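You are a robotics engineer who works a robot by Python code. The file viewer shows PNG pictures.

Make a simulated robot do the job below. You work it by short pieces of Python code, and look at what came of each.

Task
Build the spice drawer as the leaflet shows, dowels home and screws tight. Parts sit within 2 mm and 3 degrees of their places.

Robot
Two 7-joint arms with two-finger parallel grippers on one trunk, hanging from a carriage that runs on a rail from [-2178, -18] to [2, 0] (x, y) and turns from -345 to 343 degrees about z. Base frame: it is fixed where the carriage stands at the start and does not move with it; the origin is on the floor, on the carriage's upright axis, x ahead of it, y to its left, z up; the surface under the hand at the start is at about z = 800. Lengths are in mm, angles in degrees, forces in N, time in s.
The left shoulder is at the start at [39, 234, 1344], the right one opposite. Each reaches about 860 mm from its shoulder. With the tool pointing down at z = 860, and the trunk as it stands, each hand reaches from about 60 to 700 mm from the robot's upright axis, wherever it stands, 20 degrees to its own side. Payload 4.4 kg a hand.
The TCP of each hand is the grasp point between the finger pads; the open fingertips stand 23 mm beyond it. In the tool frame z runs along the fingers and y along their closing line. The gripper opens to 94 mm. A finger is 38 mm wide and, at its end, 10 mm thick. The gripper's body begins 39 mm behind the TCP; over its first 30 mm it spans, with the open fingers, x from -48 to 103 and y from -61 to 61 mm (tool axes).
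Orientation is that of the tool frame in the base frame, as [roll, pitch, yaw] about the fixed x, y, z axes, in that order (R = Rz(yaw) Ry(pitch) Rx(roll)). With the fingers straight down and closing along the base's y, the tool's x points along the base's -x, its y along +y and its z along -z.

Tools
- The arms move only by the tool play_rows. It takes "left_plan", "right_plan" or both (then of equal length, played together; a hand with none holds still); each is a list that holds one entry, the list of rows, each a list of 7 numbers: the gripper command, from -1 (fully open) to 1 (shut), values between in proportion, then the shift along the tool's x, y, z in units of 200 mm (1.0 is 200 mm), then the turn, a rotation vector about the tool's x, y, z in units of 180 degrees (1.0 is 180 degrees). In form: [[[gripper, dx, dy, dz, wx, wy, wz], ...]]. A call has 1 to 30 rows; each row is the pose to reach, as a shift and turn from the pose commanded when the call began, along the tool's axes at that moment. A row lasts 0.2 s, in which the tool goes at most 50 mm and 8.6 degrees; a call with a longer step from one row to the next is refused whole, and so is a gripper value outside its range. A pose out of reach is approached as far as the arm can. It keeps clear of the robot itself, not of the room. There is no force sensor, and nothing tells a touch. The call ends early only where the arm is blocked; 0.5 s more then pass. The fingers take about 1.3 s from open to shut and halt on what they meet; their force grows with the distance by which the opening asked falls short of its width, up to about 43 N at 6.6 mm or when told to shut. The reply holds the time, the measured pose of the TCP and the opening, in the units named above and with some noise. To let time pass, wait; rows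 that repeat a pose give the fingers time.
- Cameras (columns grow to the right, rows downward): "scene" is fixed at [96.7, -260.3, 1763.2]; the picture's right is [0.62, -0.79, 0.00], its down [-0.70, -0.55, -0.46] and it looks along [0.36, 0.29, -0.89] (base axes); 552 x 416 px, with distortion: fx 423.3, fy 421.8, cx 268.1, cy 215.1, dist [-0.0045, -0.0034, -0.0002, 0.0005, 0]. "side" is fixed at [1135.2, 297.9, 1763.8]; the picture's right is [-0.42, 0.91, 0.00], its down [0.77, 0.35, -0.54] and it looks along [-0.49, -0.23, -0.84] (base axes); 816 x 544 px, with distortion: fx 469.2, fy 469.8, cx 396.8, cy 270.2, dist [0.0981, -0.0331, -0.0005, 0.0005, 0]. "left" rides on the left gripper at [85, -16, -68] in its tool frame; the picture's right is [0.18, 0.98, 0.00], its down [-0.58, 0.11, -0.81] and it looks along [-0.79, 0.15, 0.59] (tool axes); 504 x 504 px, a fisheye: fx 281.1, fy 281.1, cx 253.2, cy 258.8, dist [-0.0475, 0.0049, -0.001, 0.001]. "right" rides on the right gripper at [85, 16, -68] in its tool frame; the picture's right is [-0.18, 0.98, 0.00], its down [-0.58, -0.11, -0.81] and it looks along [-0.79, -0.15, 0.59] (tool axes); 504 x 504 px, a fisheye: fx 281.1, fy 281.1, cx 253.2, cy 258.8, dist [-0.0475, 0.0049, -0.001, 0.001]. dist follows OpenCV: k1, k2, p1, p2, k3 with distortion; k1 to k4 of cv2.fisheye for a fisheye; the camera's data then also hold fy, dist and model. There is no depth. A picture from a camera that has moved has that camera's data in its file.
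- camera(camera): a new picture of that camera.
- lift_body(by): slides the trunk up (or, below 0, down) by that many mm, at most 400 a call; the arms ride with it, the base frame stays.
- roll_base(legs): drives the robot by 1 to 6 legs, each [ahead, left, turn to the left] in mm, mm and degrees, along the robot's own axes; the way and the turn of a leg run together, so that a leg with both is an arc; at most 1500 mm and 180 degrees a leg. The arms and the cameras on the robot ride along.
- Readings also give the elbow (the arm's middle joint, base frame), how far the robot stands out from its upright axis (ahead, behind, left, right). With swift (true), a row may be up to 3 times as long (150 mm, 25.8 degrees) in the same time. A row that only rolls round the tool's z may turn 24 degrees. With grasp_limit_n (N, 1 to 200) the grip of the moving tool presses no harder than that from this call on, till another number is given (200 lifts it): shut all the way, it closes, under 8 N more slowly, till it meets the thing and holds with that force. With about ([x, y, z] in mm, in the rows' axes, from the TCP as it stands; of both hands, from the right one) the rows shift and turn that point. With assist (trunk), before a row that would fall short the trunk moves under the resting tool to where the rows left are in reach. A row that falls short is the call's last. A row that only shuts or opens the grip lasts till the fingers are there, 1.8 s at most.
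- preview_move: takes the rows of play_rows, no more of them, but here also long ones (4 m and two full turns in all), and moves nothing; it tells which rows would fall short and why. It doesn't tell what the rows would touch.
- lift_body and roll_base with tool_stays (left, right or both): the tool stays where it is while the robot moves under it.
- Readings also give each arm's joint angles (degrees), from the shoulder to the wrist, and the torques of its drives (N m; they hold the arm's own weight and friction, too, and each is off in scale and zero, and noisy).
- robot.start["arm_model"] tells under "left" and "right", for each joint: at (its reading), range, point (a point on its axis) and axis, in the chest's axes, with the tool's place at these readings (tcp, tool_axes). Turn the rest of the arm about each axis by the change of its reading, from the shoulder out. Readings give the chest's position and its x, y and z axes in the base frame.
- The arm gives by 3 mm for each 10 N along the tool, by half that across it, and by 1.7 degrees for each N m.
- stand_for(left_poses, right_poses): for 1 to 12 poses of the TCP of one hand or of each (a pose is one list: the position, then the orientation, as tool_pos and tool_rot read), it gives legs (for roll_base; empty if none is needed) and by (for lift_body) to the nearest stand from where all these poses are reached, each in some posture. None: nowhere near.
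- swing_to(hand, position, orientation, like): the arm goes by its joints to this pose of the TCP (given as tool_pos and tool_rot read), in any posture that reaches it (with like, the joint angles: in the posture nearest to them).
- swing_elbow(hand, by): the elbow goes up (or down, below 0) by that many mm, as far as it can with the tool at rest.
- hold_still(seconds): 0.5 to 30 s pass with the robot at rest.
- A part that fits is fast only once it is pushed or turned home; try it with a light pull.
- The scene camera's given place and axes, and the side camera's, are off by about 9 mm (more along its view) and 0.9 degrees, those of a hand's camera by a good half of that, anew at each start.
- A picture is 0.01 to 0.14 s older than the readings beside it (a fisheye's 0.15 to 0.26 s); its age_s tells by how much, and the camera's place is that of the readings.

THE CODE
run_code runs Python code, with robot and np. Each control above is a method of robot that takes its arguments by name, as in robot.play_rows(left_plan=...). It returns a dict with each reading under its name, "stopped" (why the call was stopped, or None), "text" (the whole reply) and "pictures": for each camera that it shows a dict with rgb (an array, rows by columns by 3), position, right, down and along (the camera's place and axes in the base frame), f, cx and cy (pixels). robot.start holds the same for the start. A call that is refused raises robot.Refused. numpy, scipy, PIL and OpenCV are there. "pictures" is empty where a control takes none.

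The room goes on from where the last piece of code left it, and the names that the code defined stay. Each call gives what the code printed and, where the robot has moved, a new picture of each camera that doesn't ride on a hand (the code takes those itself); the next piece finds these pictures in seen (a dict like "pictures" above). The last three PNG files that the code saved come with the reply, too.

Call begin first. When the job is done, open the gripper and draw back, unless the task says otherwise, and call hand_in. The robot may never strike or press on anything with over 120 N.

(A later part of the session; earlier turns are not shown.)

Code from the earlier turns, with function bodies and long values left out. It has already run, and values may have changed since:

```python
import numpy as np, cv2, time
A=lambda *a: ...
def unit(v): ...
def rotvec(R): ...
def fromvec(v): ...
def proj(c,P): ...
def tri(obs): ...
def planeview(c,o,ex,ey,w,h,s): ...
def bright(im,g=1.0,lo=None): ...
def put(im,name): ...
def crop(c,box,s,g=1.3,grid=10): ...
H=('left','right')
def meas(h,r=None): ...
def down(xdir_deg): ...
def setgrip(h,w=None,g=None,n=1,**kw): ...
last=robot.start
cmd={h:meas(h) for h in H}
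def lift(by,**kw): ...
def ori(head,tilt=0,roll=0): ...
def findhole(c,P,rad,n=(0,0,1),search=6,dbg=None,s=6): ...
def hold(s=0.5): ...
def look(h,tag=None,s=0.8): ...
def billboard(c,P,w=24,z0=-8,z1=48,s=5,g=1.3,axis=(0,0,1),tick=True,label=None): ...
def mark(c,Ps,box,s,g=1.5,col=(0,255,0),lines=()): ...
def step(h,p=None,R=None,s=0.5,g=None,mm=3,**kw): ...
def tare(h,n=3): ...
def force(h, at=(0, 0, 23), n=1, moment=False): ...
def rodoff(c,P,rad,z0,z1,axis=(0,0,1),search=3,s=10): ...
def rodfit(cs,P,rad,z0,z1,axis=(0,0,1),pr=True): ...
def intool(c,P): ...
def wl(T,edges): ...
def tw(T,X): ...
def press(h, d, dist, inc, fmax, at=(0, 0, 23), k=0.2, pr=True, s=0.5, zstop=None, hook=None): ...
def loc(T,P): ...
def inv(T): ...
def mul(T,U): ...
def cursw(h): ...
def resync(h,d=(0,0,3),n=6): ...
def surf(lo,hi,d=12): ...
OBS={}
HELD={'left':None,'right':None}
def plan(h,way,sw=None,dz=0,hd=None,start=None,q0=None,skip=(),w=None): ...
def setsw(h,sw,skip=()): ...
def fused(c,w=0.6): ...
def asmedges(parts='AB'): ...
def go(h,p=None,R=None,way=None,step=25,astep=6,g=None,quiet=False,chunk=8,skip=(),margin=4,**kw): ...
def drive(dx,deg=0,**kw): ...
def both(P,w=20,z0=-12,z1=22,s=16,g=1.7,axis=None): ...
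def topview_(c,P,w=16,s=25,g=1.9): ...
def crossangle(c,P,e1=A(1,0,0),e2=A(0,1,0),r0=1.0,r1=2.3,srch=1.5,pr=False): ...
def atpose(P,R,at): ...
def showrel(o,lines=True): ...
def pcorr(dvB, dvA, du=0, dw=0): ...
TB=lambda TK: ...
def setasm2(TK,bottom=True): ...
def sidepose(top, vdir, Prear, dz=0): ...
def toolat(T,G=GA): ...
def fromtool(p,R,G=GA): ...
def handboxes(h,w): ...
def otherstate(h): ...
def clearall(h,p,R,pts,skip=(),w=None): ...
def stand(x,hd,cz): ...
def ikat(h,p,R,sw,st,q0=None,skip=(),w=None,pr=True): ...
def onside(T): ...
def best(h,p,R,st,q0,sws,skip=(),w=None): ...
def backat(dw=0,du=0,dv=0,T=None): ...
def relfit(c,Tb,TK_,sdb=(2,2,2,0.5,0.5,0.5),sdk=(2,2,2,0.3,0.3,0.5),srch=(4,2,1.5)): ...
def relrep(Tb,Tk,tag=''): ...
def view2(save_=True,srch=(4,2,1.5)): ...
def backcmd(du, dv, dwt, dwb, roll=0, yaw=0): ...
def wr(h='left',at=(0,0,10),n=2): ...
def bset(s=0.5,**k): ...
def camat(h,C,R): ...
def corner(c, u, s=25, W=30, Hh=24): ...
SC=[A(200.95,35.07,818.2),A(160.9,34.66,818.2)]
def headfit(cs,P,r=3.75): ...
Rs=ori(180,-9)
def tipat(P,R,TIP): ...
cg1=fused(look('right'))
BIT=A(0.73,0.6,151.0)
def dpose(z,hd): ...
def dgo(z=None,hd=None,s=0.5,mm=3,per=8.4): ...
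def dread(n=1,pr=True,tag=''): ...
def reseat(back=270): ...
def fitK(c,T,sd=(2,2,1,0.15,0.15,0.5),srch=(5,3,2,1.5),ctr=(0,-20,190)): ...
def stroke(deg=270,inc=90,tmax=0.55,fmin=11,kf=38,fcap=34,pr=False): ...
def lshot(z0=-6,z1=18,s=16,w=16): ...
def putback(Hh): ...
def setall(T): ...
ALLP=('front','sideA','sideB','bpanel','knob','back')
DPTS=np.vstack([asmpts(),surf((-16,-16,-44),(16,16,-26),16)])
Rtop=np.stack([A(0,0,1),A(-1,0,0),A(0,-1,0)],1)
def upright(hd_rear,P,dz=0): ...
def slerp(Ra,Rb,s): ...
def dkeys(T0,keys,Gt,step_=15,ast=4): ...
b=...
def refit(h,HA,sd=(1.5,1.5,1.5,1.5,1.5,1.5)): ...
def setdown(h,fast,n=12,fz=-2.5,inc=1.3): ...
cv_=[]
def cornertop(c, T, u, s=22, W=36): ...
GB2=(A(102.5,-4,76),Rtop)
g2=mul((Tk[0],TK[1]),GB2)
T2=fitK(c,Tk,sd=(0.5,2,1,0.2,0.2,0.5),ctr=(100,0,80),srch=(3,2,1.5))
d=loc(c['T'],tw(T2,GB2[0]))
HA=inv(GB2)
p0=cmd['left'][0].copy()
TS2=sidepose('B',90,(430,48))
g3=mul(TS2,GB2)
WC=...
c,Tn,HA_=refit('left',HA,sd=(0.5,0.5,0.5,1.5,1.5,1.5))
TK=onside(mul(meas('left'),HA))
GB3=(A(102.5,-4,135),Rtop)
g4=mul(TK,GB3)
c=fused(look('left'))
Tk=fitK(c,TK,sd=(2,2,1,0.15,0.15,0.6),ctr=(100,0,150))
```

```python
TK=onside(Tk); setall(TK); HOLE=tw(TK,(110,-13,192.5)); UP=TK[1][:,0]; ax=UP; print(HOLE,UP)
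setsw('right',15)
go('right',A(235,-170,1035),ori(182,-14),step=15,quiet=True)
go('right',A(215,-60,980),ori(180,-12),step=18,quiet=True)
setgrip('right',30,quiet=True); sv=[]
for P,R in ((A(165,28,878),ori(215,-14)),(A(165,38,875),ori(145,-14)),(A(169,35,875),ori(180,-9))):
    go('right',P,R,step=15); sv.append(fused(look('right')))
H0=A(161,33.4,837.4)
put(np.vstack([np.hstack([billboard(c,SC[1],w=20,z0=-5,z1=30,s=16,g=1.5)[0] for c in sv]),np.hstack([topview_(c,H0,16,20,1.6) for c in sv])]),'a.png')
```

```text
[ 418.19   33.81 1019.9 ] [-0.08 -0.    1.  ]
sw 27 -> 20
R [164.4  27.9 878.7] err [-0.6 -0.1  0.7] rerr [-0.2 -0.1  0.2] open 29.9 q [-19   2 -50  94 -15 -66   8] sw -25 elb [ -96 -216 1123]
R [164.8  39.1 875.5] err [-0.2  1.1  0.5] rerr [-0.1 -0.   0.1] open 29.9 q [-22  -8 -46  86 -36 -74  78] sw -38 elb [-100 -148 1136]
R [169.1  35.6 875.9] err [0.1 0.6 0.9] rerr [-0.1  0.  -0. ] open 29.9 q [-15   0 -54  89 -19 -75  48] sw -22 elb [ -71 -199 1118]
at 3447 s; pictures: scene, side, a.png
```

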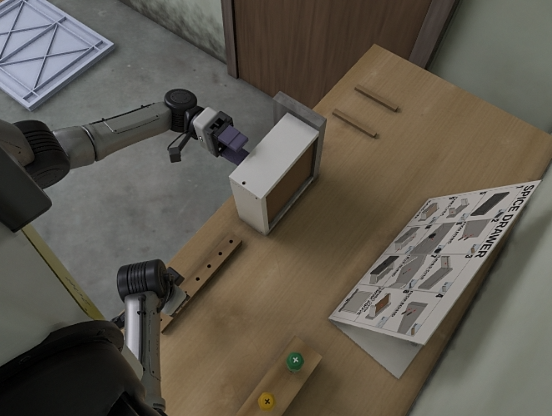

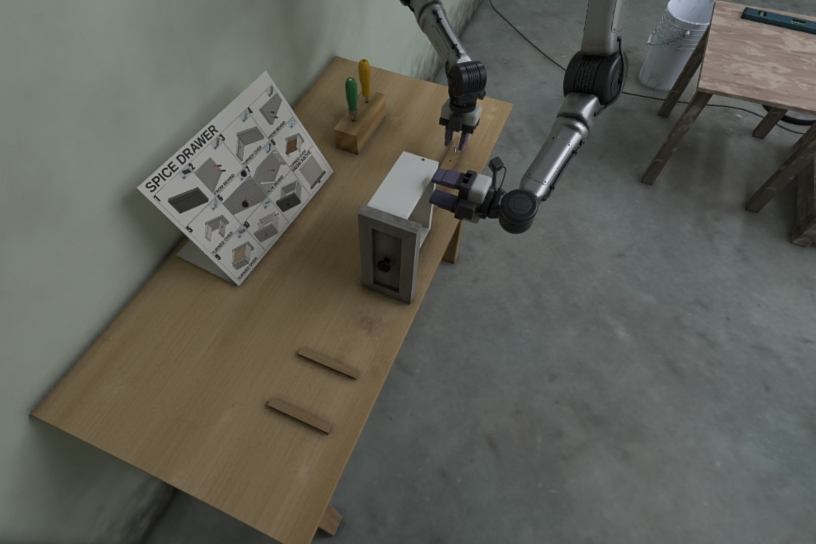

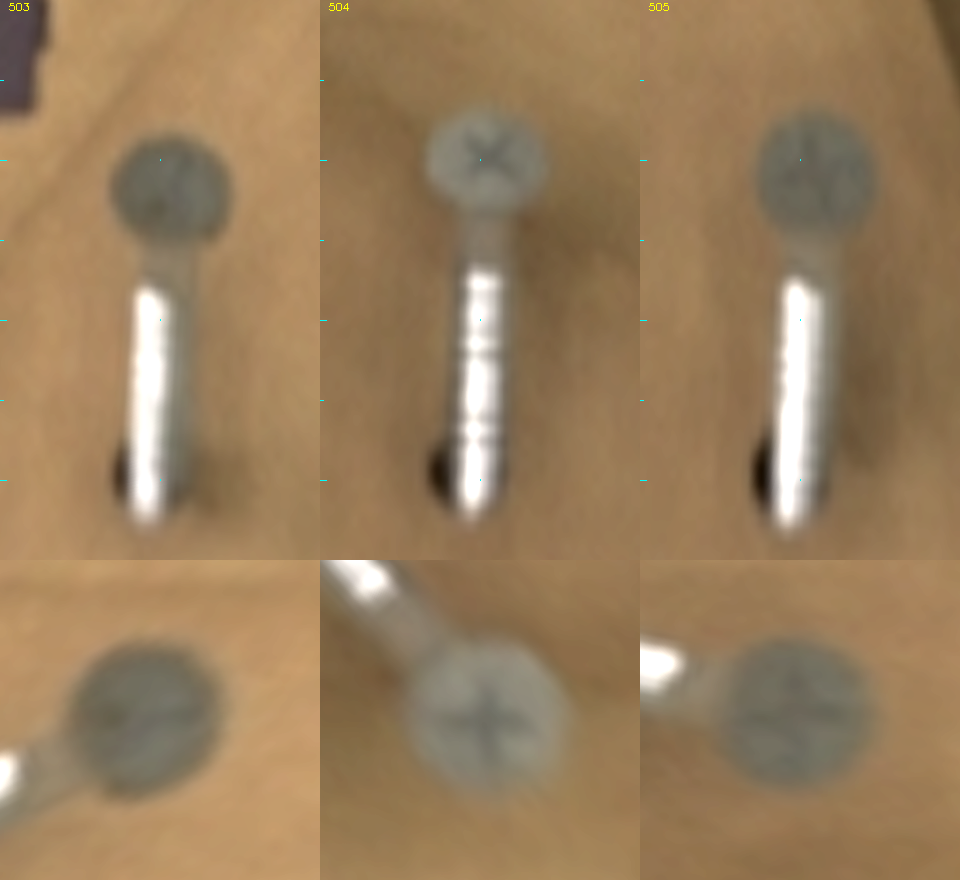

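```python
Hd=A(160.9,34.7,837.4); c3=sv[-1]; H0=A(160.9,33.6,837.4)
p=Hd-Rs@A(8,0,16.5)+(cmd['right'][0]-c3['T'][0])
go('right',p+A(0,0,10),Rs,step=5,skip=('rscrews',),quiet=True); go('right',p,Rs,step=4,skip=('rscrews',),quiet=True); setgrip('right',16,quiet=True)
c=fused(look('right')); off,w,ex,g_=rodoff(c,H0,3.75,-0.6,0.6,search=2); q=intool(c,H0+ex*off); print(q,w)
a=crop(c,(215,135,295,240),6,1.5)
assert abs(q[1]+0.8)<1.2
setgrip('right',g=1,grasp_limit_n=18); hold(0.5)
assert 5<last['right_opening']<7.6
p=cmd['right'][0].copy()
step('right',p+A(0,0,8),mm=2,s=0); step('right',p+A(0,0,30),mm=4)
c=fused(look('right')); b=crop(c,(215,135,295,240),6,1.5)
OBS.pop('rscrews'); HELD['right']=surf((5,-3,13),(16,3,52),6)
go('right',A(290,30,1000),ori(180,-15),step=20)
cb=fused(look('right'))
put(np.hstack([a,b]),'a.png'); put(cv2.resize(bright(cb['rgb'],1.1),None,fx=2,fy=2,interpolation=cv2.INTER_CUBIC),'b.png')
```

```text
[ 8.85 -2.89 16.29] 7.808644161300973
Traceback (most recent call last):
  File "code316", line 7, in <module>
    assert abs(q[1]+0.8)<1.2
           ^^^^^^^^^^^^^^^^^
AssertionError
at 3451 s; pictures: scene, side
```

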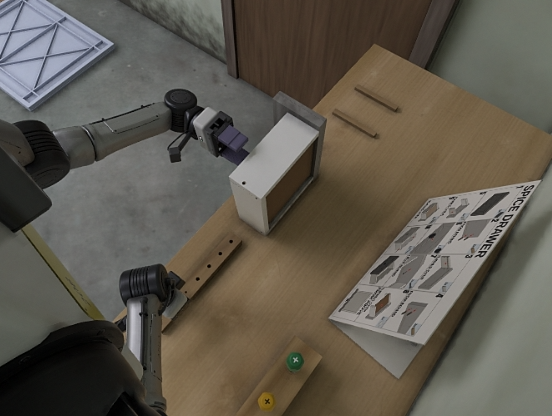

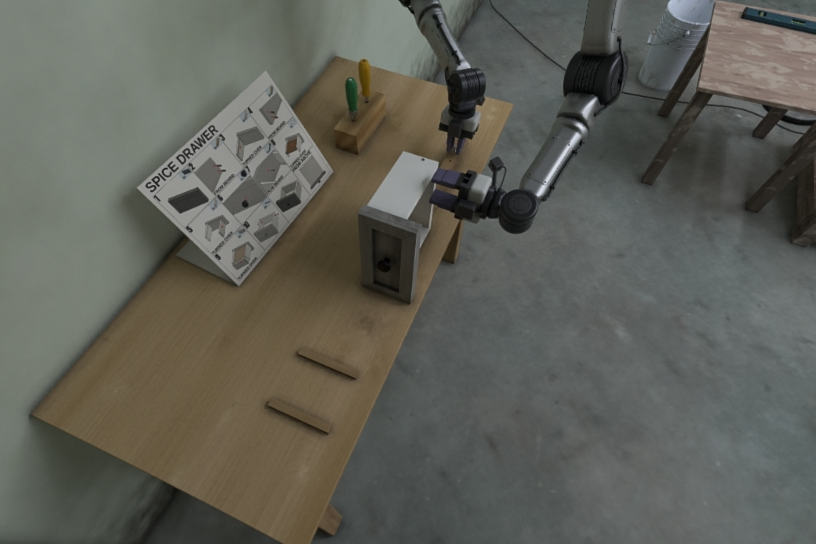

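```python
ims=[a]
for it in range(3):
    step('right',cmd['right'][0]+cmd['right'][1][:,1]*(q[1]+0.8)*0.8)
    c=fused(look('right')); off,w,ex,g_=rodoff(c,H0,3.75,-0.6,0.6,search=2.5); q=intool(c,H0+ex*off); print(q,w); ims.append(crop(c,(215,135,295,240),6,1.5))
    if abs(q[1]+0.8)<0.5: break
put(np.hstack(ims),'a.png')
```

```text
[ 8.26  0.1  16.42] 7.451141228132739
[ 8.19  0.1  16.43] 7.325389745980293
[ 8.47 -2.87 16.35] 7.760329081579279
at 3456 s; pictures: scene, side, a.png
```

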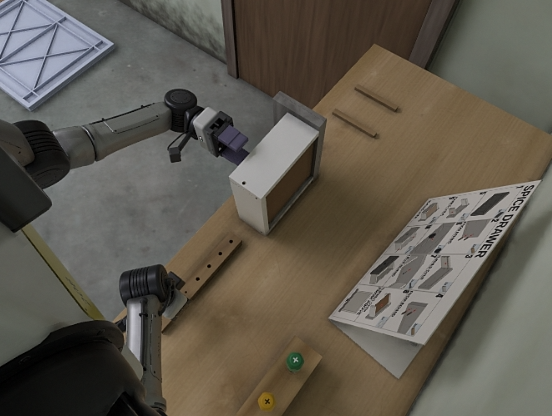

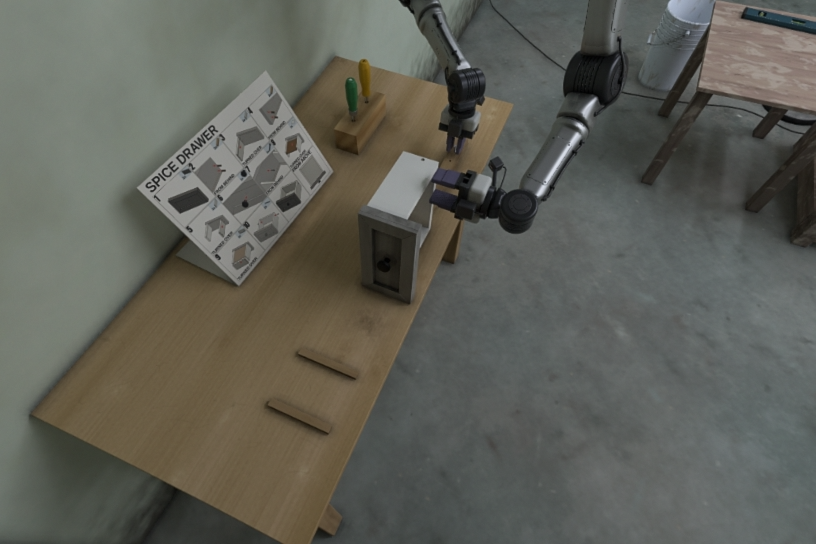

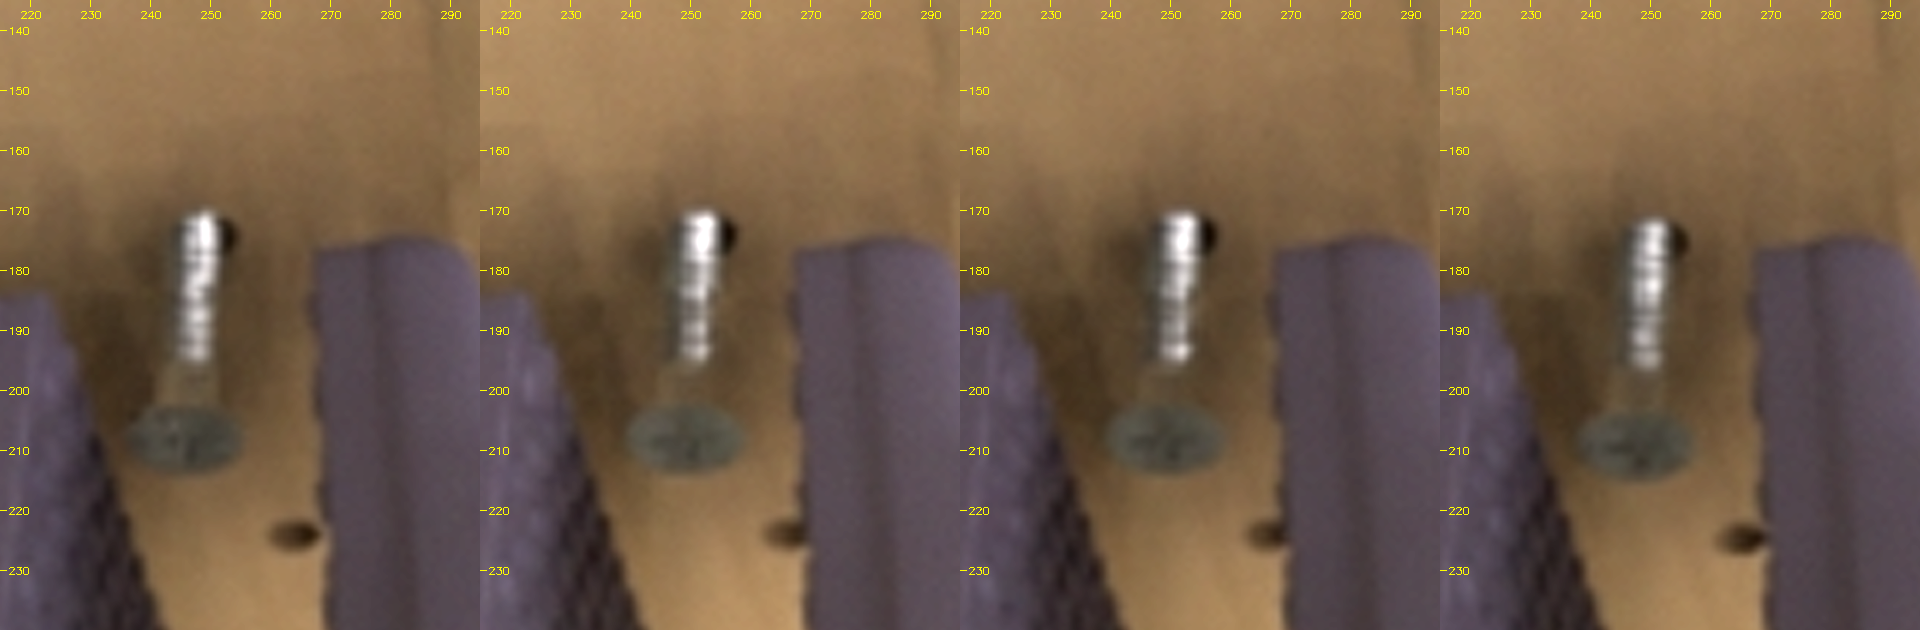

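```python
setgrip('right',g=1,grasp_limit_n=18); hold(0.5)
assert 5<last['right_opening']<7.6
p=cmd['right'][0].copy()
step('right',p+A(0,0,8),mm=2,s=0); step('right',p+A(0,0,30),mm=4)
c=fused(look('right')); b=crop(c,(215,135,295,240),6,1.5)
OBS.pop('rscrews'); HELD['right']=surf((5,-3,13),(16,3,52),6)
go('right',A(250,20,940),ori(180,-12),step=20,quiet=True)
setsw('right',30)
go('right',A(350,15,1040),ori(180,-15),step=20)
cb=fused(look('right'))
put(b,'a.png'); put(cv2.resize(bright(cb['rgb'],1.1),None,fx=2,fy=2,interpolation=cv2.INTER_CUBIC),'b.png')
put(bright(planeview(cb,tw(TK,(118,30,200)),-TK[1][:,1],-TK[1][:,0],100,50,14),1.1),'c.png')
```

```text
R [165.7  34.2 855.3] err [-0.6 -0.3  0.7] rerr [-0.2  0.  -0.1] open 6.5 q [-14  -1 -53  85 -19 -71  49] sw -22 elb [ -65 -199 1119]
sw -11 -> -26
R [ 349.9   15.2 1041.2] err [-0.1  0.2  1.2] rerr [ 0.2  0.2 -0.1] open 6.5 q [  2  -8 -44 102 -13 -97  33] sw -6 elb [  51 -164 1115]
at 3466 s; pictures: scene, side, a.png, b.png, c.png
```

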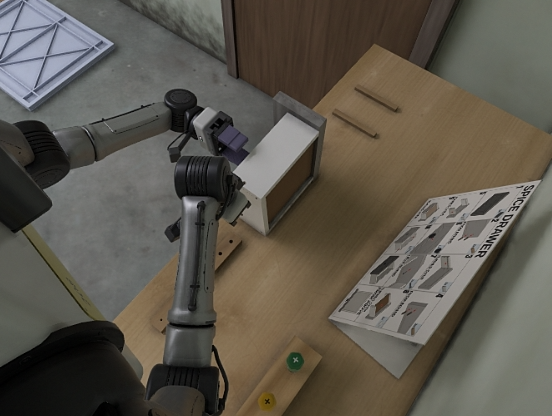

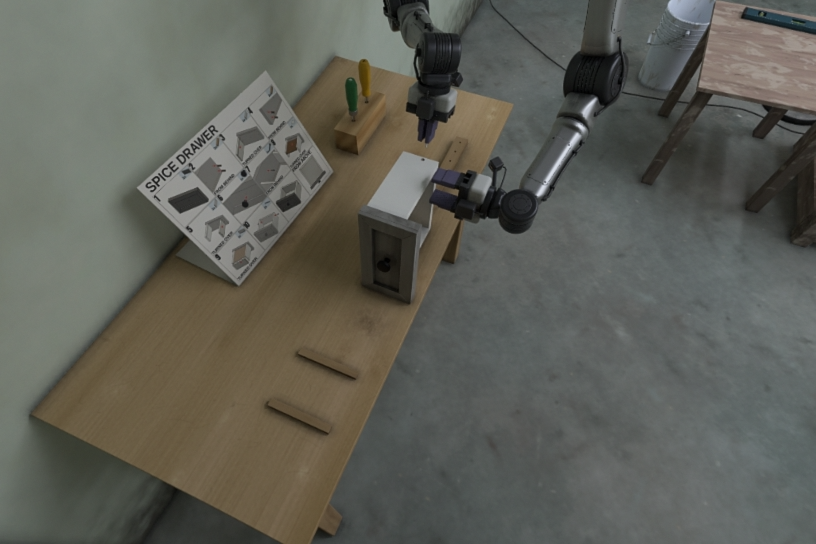

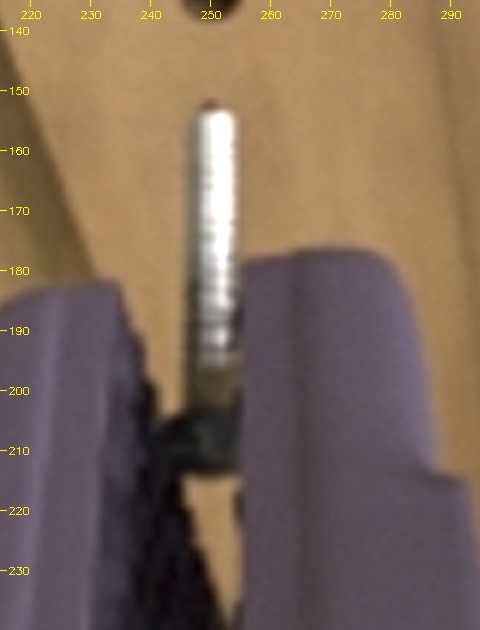

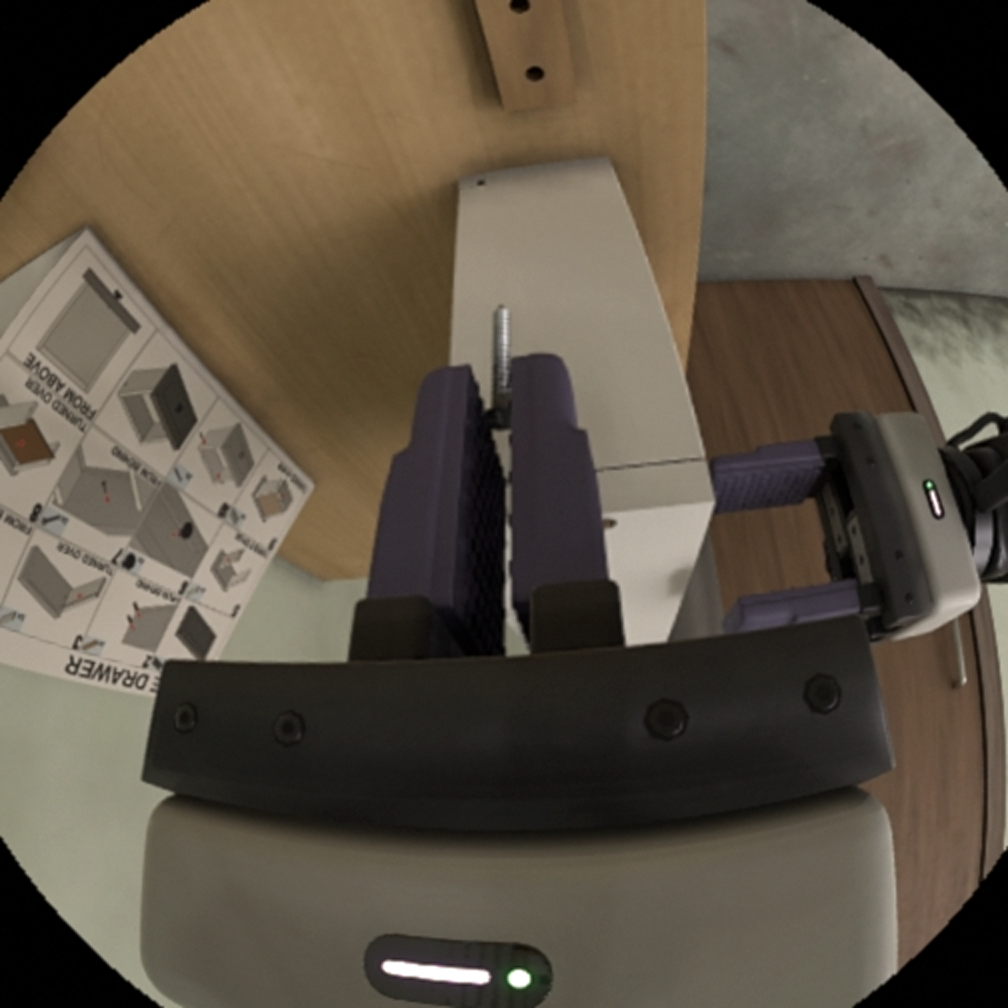

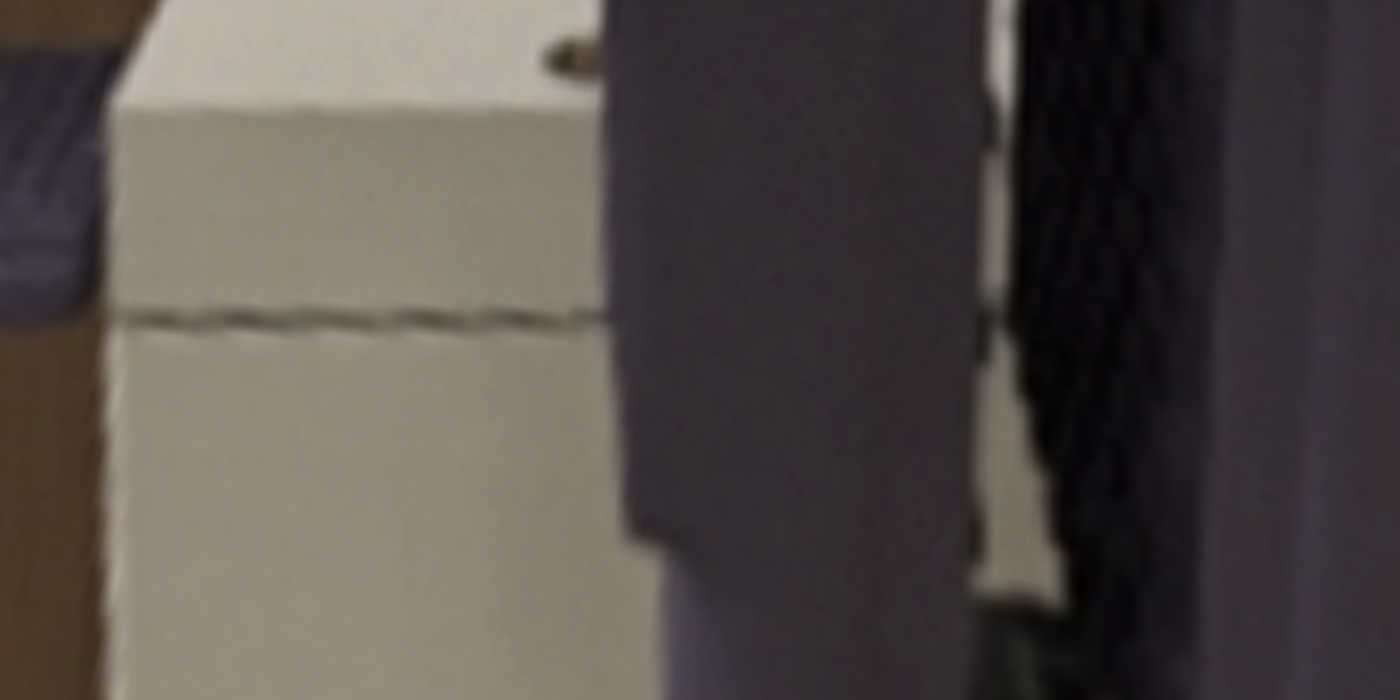

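```python
go('right',A(335,15,1050),ori(225,-10),step=20); print(cursw('right'))
if cursw('right')>3: setsw('right',55)
Qk=fromvec(np.degrees(np.cross(A(0,0,1),UP))); Rk=Qk@ori(180,-9); TIP=A(8.6,0,17)+Rs.T@A(0,0,-35)
go('right',A(345,25,1100),Rk,step=20); print(cursw('right'))
go('right',tipat(HOLE+UP*22,Rk,TIP),Rk,step=12)
c=fused(look('right')); o=findhole(c,HOLE,3.9,n=UP,search=4); print(o['P'].round(2),o['r'],o['rms'],HOLE)
go('right',tipat(HOLE+UP*5,Rk,TIP),Rk,step=5,skip=('sideB',))
im,exs,cL,cR=both(HOLE,w=24,z0=-8,z1=24,s=18,g=1.0); print(exs)
o=findhole(cR,HOLE,3.9,n=UP,search=4); print(o['P'].round(2),o['r'],o['rms'])
put(im,'a.png')
```

```text
R [ 335.7   15.3 1049.5] err [ 0.7  0.3 -0.5] rerr [-0.1  0.1  0. ] open 6.5 q [  10    0  -50  105    8 -102    0] sw 9 elb [  92 -221 1118]
8.976057637312593
sw 9 -> 54
R [ 345.4   25.3 1100. ] err [0.4 0.3 0. ] rerr [ 0.1 -0.  -0.1] open 6.5 q [  34    6  -74  109   22 -105   73] sw 40 elb [ 216 -278 1174]
39.93934794816702
R [ 417.1   33.7 1096.1] err [-0.9 -0.1  0.8] rerr [0.2 0.1 0. ] open 6.5 q [ 39   3 -71  96  26 -99  67] sw 43 elb [ 245 -261 1201]
[ 419.68   34.55 1020.02] 3.9420304490452165 0.38318024204088225 [ 418.19   33.81 1019.9 ]
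R [ 418.6   33.1 1079.3] err [-0.8 -0.7  1. ] rerr [0.1 0.1 0. ] open 6.5 q [ 38   3 -72  94  25 -96  66] sw 43 elb [ 245 -258 1193]
[array([-0.97, -0.22, -0.08]), array([-0.18, -0.98, -0.01])]
[ 419.61   34.94 1020.01] 3.915688478702142 0.4571335872032948
at 3476 s; pictures: scene, side, a.png
```

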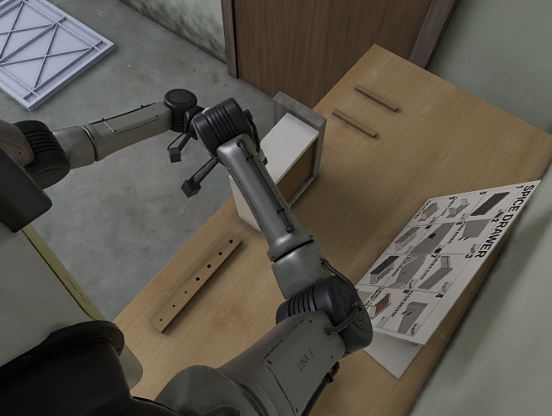

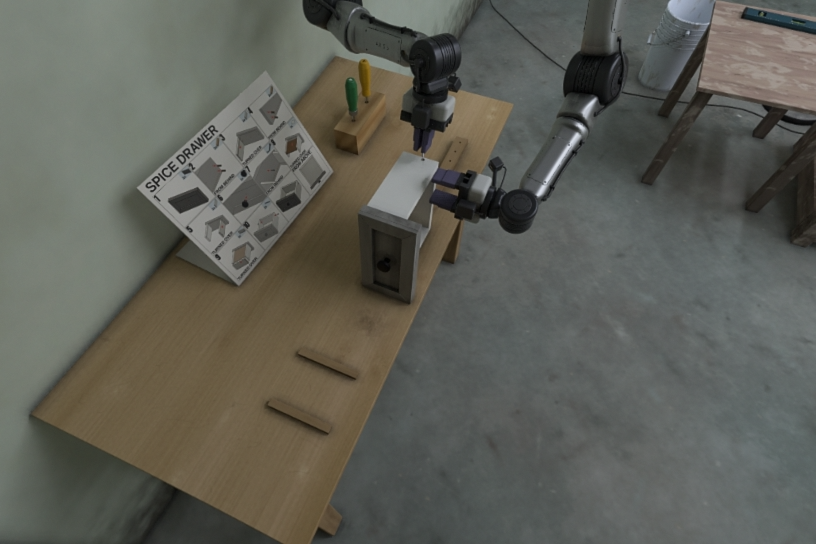

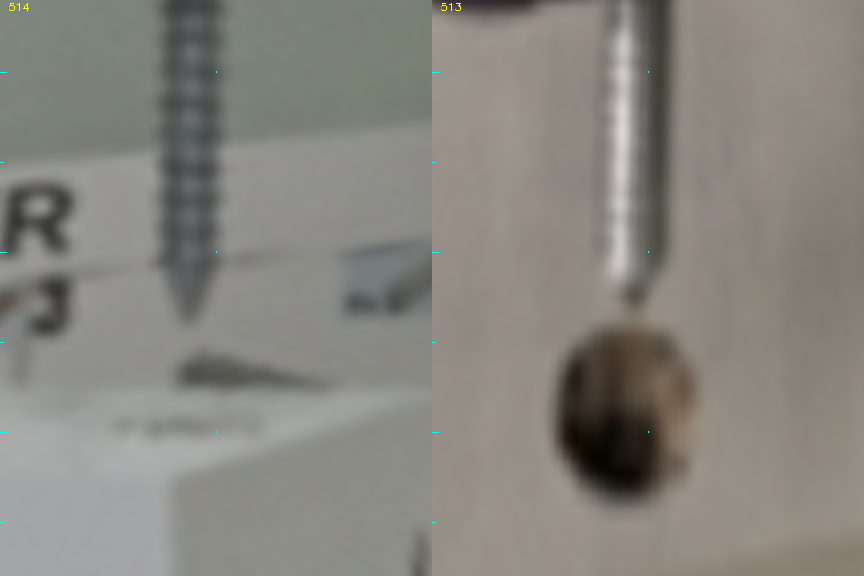

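```python
step('right',cmd['right'][0]+A(0,0.5,0)); tare('right')
pS=cmd['right'][0].copy()
log=press('right',-UP,18,4.5,2.0,at=TIP,k=0.3)
if log[-1][1]<2: log=press('right',-UP,12,1.2,2.5,at=TIP,k=0.3)
print((pS-meas('right')[0])@UP-5.5)
step('right',cmd['right'][0]+UP*min(2.3,log[-1][1]/3)); print(force('right',at=TIP))
```

```text
4.5 cmd [ 419.7   34.3 1073.8] at [ 419.7   34.  1073.5] F [ 0.  -0.   0.2] 
 9.0 cmd [ 420.1   34.3 1069.3] at [ 419.8   34.6 1068.9] F [-0.   0.2 -0.2] 
13.5 cmd [ 420.5   34.3 1064.9] at [ 420.8   34.4 1065.1] F [ 0.   0.  -0.2] 
18.0 cmd [ 420.8   34.3 1060.4] at [ 420.6   34.  1061.3] F [-0.2 -0.   0.9] 
 1.2 cmd [ 420.9   34.3 1059.2] at [ 421.2   33.1 1060.3] F [0.1 0.1 0.2] 
 2.4 cmd [ 421.    34.3 1058. ] at [ 420.8   34.  1057.6] F [ 0.   0.1 -0. ] 
 3.6 cmd [ 421.1   34.3 1056.8] at [ 421.7   33.6 1056.5] F [ 0.2 -0.  -0.1] 
 4.8 cmd [ 421.2   34.3 1055.6] at [ 419.7   33.6 1056.5] F [ 0.  -0.1 -0.3] 
 6.0 cmd [ 421.3   34.3 1054.4] at [ 420.9   35.2 1055.8] F [0.4 0.  0.1] 
 7.2 cmd [ 421.4   34.3 1053.2] at [ 420.9   35.3 1055.6] F [-0.2 -0.2  2.3] 
 8.4 cmd [ 421.5   34.3 1052. ] at [ 421.    35.4 1055.5] F [-0.8 -0.4  4.7] 
17.370589552931474
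[-0.55 -0.43  3.43]
at 3491 s; pictures: scene, side
```

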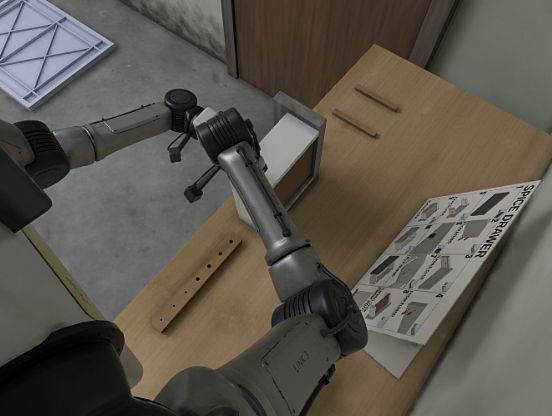

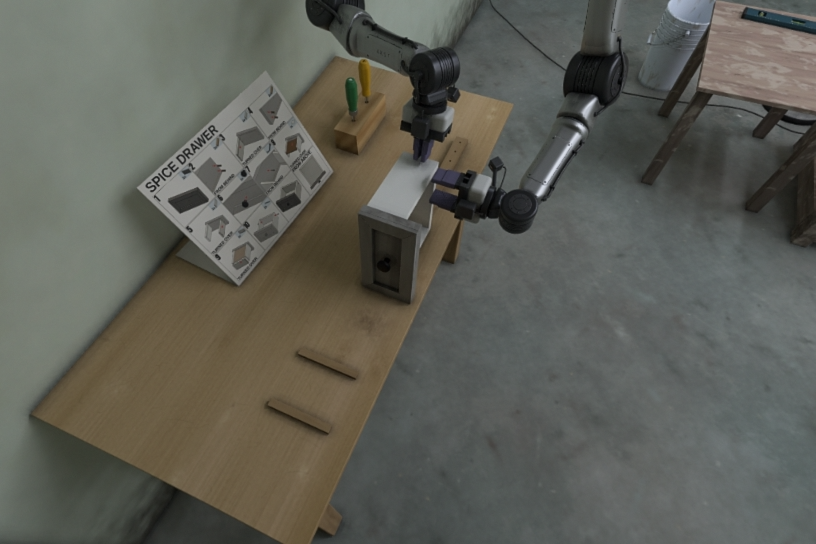

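```python
step('right',cmd['right'][0]+UP*1.0)
setgrip('right',24,quiet=True); HELD['right']=None
go('right',cmd['right'][0]+UP*25,step=8,skip=('sideB',),quiet=True)
setgrip('right',50,grasp_limit_n=200,quiet=True)
HOLE2=A(419.6,34.6,1020.2); HEAD=HOLE2+UP*17; OBS['wscrew']=((HOLE2,Qk),A(-4,-4,0),A(4,4,18))
im,exs,cL,cR=both(HOLE2,w=24,z0=-8,z1=24,s=18,g=1.1)
print(crossangle(cR,HEAD,Qk[:,0],Qk[:,1],srch=2.4))
go('right',A(325,15,1080),ori(182,-8),step=20)
g4=mul(TK,GB3)
go('left',*g4,step=10,skip=('sideB',))
c=fused(look('left')); T2=fitK(c,TK,sd=(1,1,1.5,0.15,0.15,0.5),ctr=(100,0,150),srch=(3,2,1.5)); d=loc(c['T'],tw(T2,GB3[0])); print(d,rotvec(T2[1]@Rtop@c['T'][1].T))
step('left',cmd['left'][0]+cmd['left'][1][:,1]*d[1]*0.8); tare('left')
setgrip('left',g=1,grasp_limit_n=200); hold(0.5); print(force('left',moment=True,at=(0,0,0),n=3).round(2))
c=fused(look('left')); im2=billboard(c,HOLE2,w=24,z0=-8,z1=24,s=18,g=1.1,axis=ax)[0]
put(np.hstack([im,im2]),'a.png'); put(cv2.resize(c['rgb'],None,fx=1.6,fy=1.6),'b.png')
```

```text
(np.float64(1.8), array([ 417.2 ,   34.14, 1037.06]), np.float64(1.43))
R [ 323.8   15.9 1079.9] err [-1.2  0.9 -0.1] rerr [ 0.2 -0.2 -0.2] open 50.6 q [  32    8  -75  109   26 -105   71] sw 40 elb [ 204 -291 1166]
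L [ 475.1   44.3 1015.5] err [-1.   1.2 -1.5] rerr [0.1 0.2 0.1] open 49.7 q [ 11  12 -14  67 108 -74 -19] sw 21 elb [ 175  278 1126]
[-0.24 -1.4  -1.64] [-0.37 -0.69 -0.21]
L [ 475.4   43.5 1015.7] err [-0.6  0.4 -2.4] rerr [-0.   0.1 -0. ] open 14.8 q [ 11  12 -14  67 108 -74 -20] sw 21 elb [ 175  283 1126]
[ 0.97 -0.14 -1.06 -0.2  -0.07 -0.22]
at 3506 s; pictures: scene, side, a.png, b.png
```

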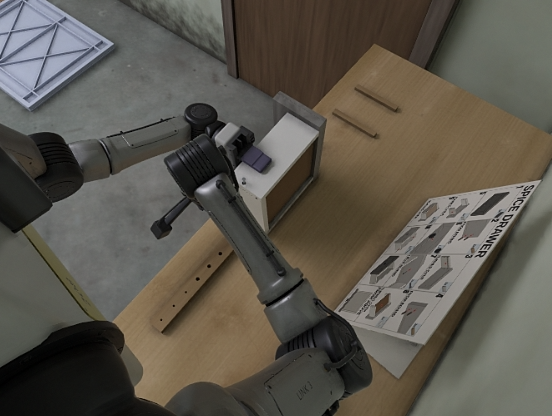

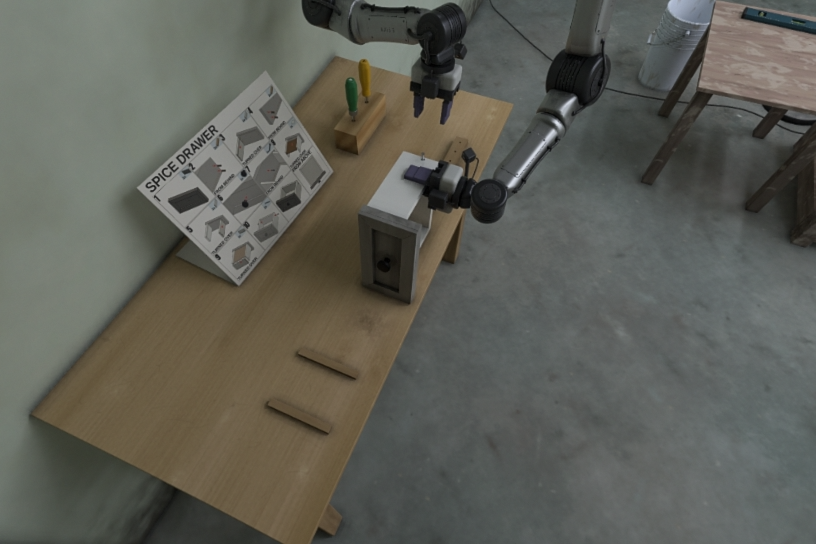

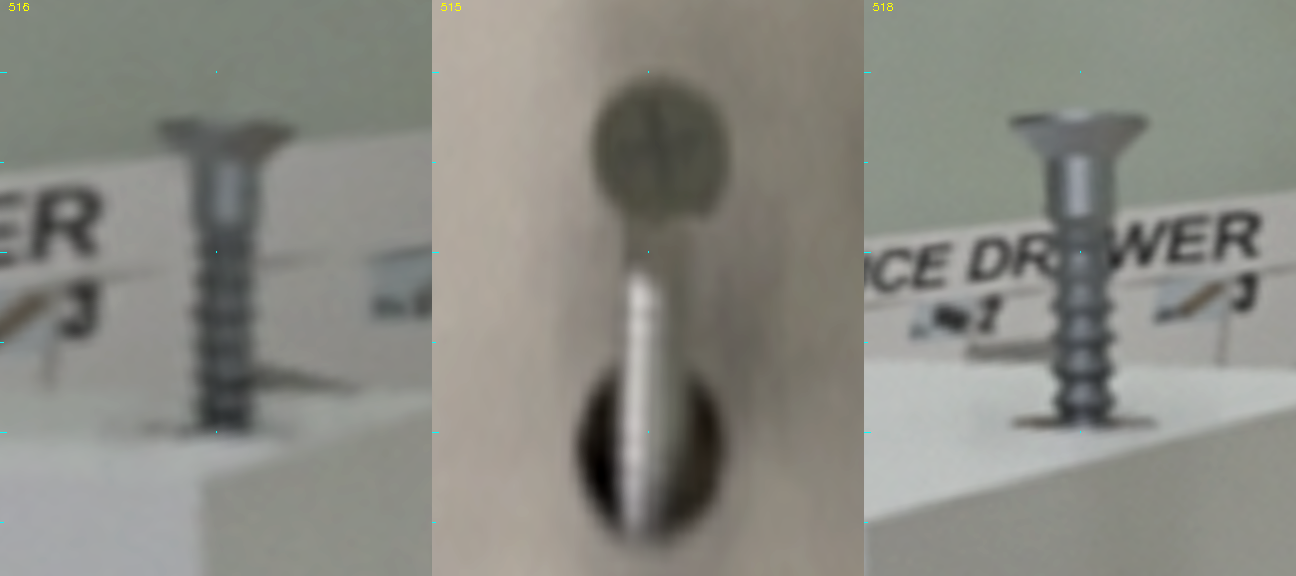

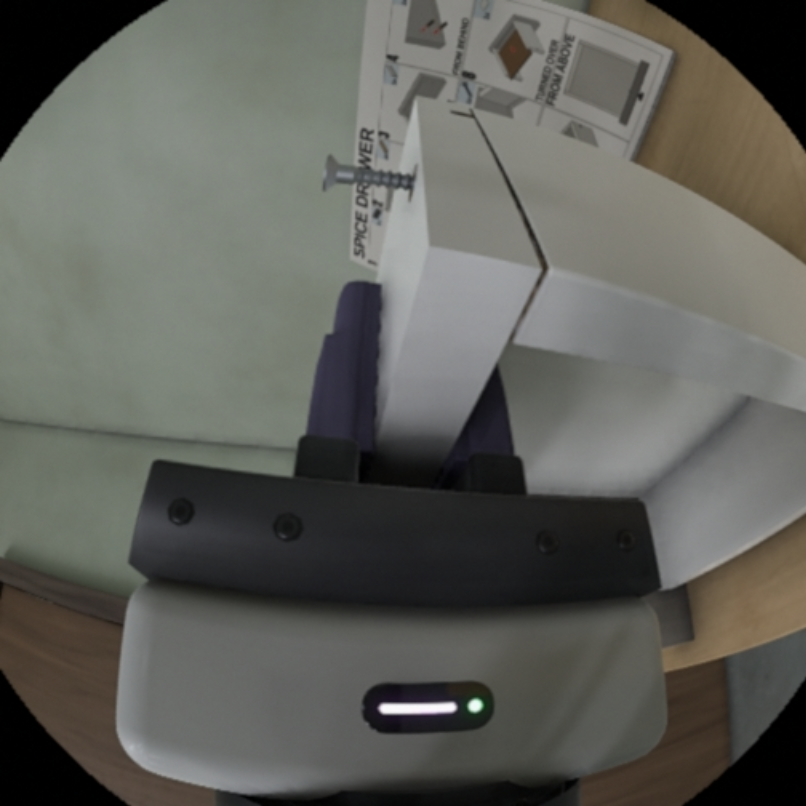

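```python
setsw('right',22)
go('right',A(280,-70,1045),ori(180,-8),step=15); setsw('right',12)
gv=[]
go('right',A(255,-190,1042),ori(178,-6),step=15); gv.append(fused(look('right')))
if cursw('right')>22: setsw('right',14)
go('right',A(250,-255,1040),ori(178,-4),step=15); gv.append(fused(look('right')))
if cursw('right')>24: setsw('right',16)
go('right',A(222,-255,1040),ori(180,-3),step=15); gv.append(fused(look('right')))
G0=A(217,-256,996)
put(np.hstack([bright(planeview(c,G0+A(-22,22,0),A(1,0,0),A(0,-1,0),44,44,12),1.3) for c in gv]),'a.png')
```

```text
sw 40 -> 24
R [ 280.4  -70.2 1046.2] err [ 0.4 -0.2  1.2] rerr [ 0.   0.1 -0.1] open 50.6 q [  13   18  -61  119   14 -104   58] sw 28 elb [  87 -344 1134]
sw 28 -> 15
R [ 255.  -189.7 1042.7] err [0.  0.3 0.7] rerr [-0.  -0.5  0.1] open 50.6 q [  -3   28  -40  128   16 -101   43] sw 31 elb [  -7 -394 1144]
sw 31 -> 18
R [ 249.7 -255.4 1041. ] err [-0.3 -0.4  1. ] rerr [-0.  -0.2 -0.1] open 50.6 q [ -12   26  -22  128   18 -102   28] sw 31 elb [ -60 -386 1144]
sw 31 -> 20
R [ 221.1 -256.  1041.4] err [-0.9 -1.   1.4] rerr [ 0.   0.2 -0.2] open 50.6 q [ -18   20  -15  131   13 -104   17] sw 22 elb [ -93 -342 1137]
at 3519 s; pictures: scene, side, a.png
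```

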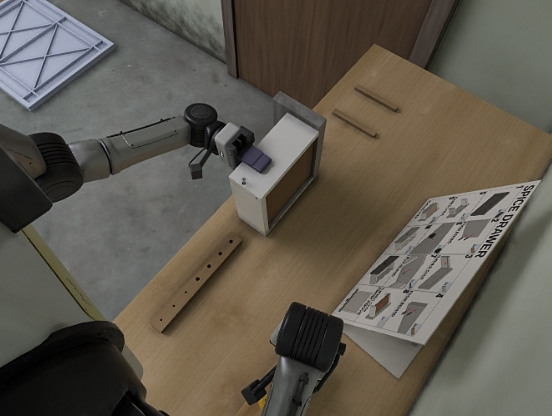

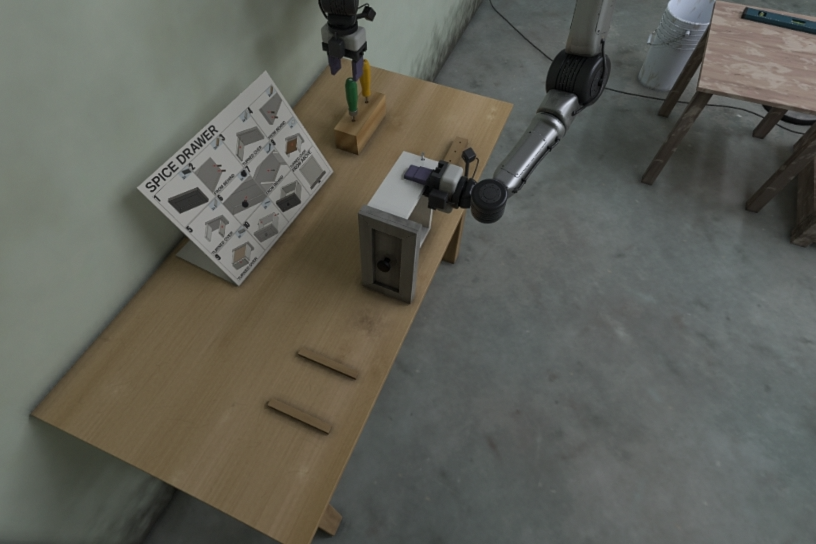

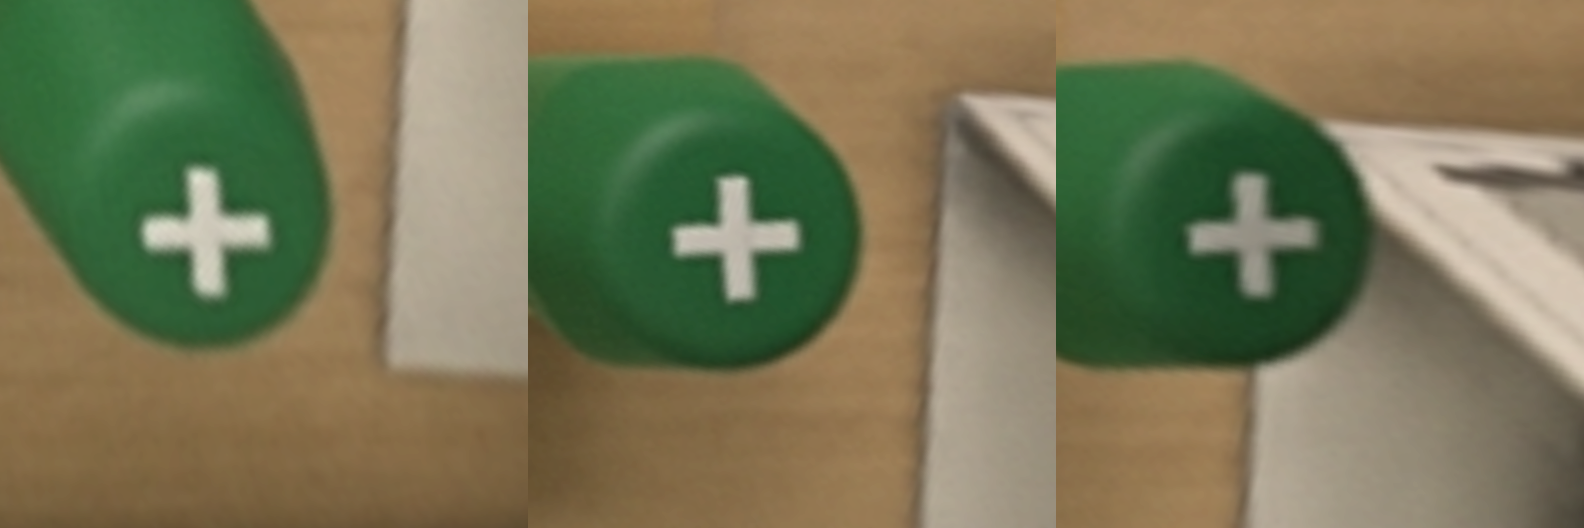

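```python
pp=[(195+206/12,-234-232/12),(195+(737-528)/12,-234-238/12),(195+(1253-1056)/12,-234-235/12)]
GT,res=tri([(c,proj(c,A(*p,996))) for c,p in zip(gv,pp)]); print(GT,res)
GP=rodfit(gv,A(215,-255,900),12.3,-2,3)
gax=unit(GT-GP); print(gax*57.3)
assert np.linalg.norm(gax[:2])*57.3<3
GT=A(GT[0],GT[1],996.0)
Qg=fromvec(np.degrees(np.cross(A(0,0,1),gax))); Rg=Qg@down(183)
off=A(0.3,-0.8,0)
go('right',GT+off+gax*42,Rg,step=10,astep=4,quiet=True)
OBS.pop('green')
go('right',GT+off-gax*33,Rg,step=12)
c=fused(look('right')); tare('right')
log=press('right',-gax,10,1.3,2.0,at=(0,0,-39),k=0)
print((GT-meas('right')[0])@gax, force('right',at=(0,0,-39),moment=True,n=2).round(2))
put(mark(c,[GT,GP],(130,60,380,340),3,lines=[(GT,GT-gax*125)]),'a.png')
```

```text
[ 212.52 -253.9   995.1 ] [0.29, 0.72, 0.85]
rod [ 213.76 -253.39  900.  ] res [-0.   0.3 -0.2] w 24.34
[-0.74 -0.31 57.29]
R [ 210.6 -253.8  962.9] err [-2.7  0.7 -0.1] rerr [ 0.1 -0.1 -0.2] open 50.6 q [-20  20 -18 119  12 -92  14] sw 24 elb [-106 -341 1138]
 1.3 cmd [ 213.3 -254.5  961.7] at [ 212.4 -255.   961.8] F [ 0.5 -0.3  0.3] 
 2.6 cmd [ 213.3 -254.5  960.4] at [ 213.9 -253.5  961.4] F [ 0.3 -0.3  0.2] 
 3.9 cmd [ 213.3 -254.5  959.1] at [ 213.  -254.3  959. ] F [-0.  -0.2  0.4] 
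 5.2 cmd [ 213.3 -254.5  957.8] at [ 211.5 -254.4  959.4] F [ 0.4  0.  -0.5] 
 6.5 cmd [ 213.3 -254.5  956.5] at [ 212.4 -254.1  957.7] F [ 0.5 -0.   0.2] 
 7.8 cmd [ 213.4 -254.5  955.2] at [ 212.9 -255.1  958. ] F [ 0.5 -0.1  3.1] 
37.994696287412985 [ 1.01  0.16  2.62 -0.03  0.09 -0.02]
at 3530 s; pictures: scene, side, a.png
```

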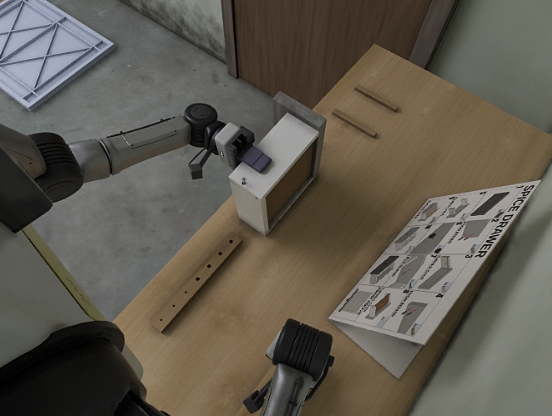

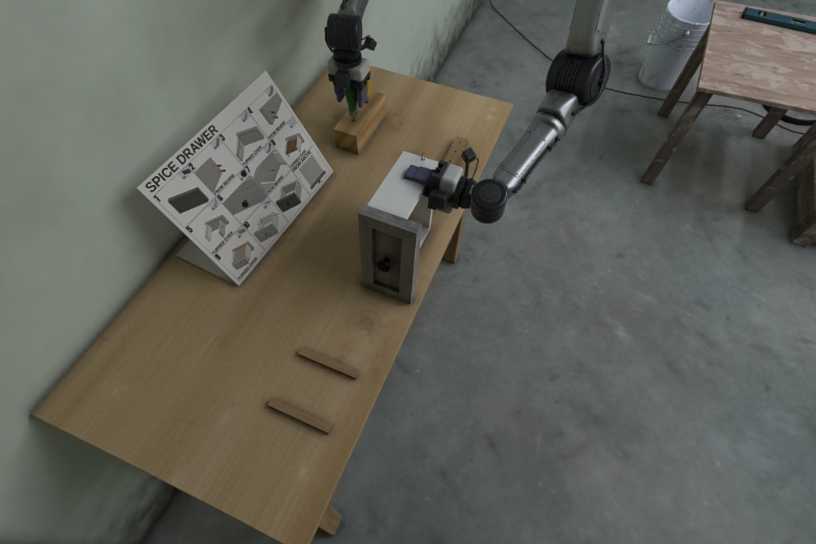

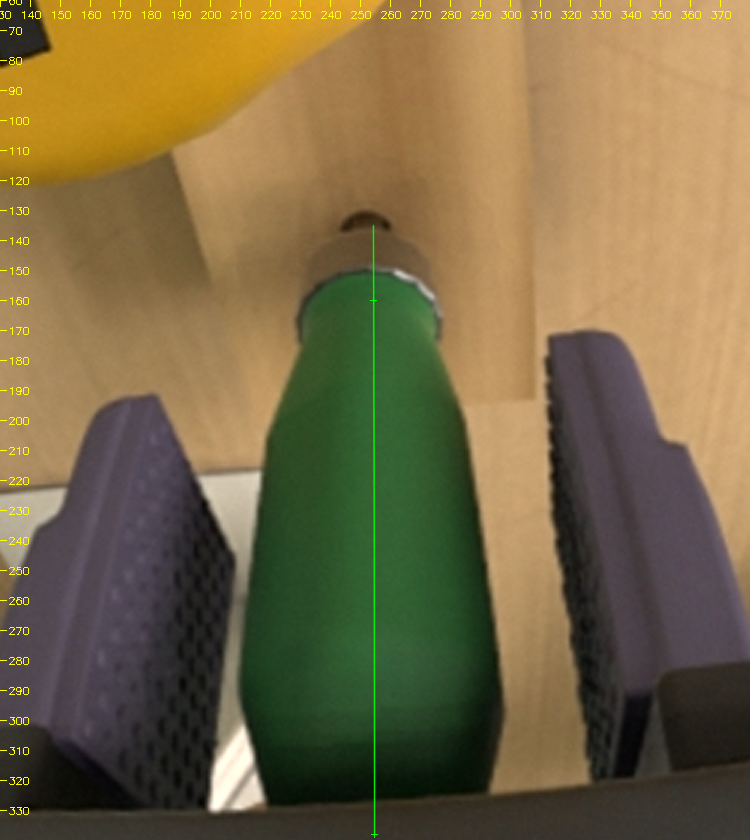

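```python
setgrip('right',g=1,grasp_limit_n=200); hold(0.5); print(force('right',at=(0,0,100),moment=True).round(2))
GPICK2=cmd['right']
for d in (5,20,45,82):
    step('right',GPICK2[0]+gax*d,Rg,mm=6); print(d,force('right',at=(0,0,100)).round(1))
cg2=fused(look('right'))
put(np.hstack([mark(c,[tw(c['T'],BIT)],(210,70,310,200),6,1.4) for c in (cg1,cg2)]),'a.png')
HELD['right']=np.vstack([surf((-15,-15,23),(15,15,68),10),surf((-3,-3,68),(3,3,154),8)])
go('right',A(245,-190,1042),ori(184,-5),step=15); print(cursw('right'))
go('right',A(285,-70,1045),ori(200,-8),step=18); print(cursw('right'))
```

```text
R [ 213.1 -255.2  958. ] err [-0.3 -0.7  2.8] rerr [-0.4 -0.3 -0.2] open 26.8 q [-20  20 -18 117  11 -91  14] sw 24 elb [-103 -341 1138]
[ 0.92 -1.66  2.89  0.36  0.14  0.05]
5 [ 0.3  0.2 -0.6]
20 [ 0.2 -0.1 -0.5]
45 [0.1 0.  0.1]
82 [-0.  -0.  -0.8]
R [ 244.1 -189.  1042.8] err [-0.9  1.   0.8] rerr [ 0.1 -0.1  0. ] open 26.8 q [ -13   15  -25  129    6 -105   18] sw 11 elb [ -64 -311 1122]
11.209239891756512
R [ 285.   -69.1 1045.9] err [0.  0.9 0.9] rerr [ 0.1 -0.1 -0.2] open 26.8 q [  -3    5  -41  119    0 -105   14] sw 2 elb [   5 -250 1109]
2.2703120618470156
at 3543 s; pictures: scene, side, a.png
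```

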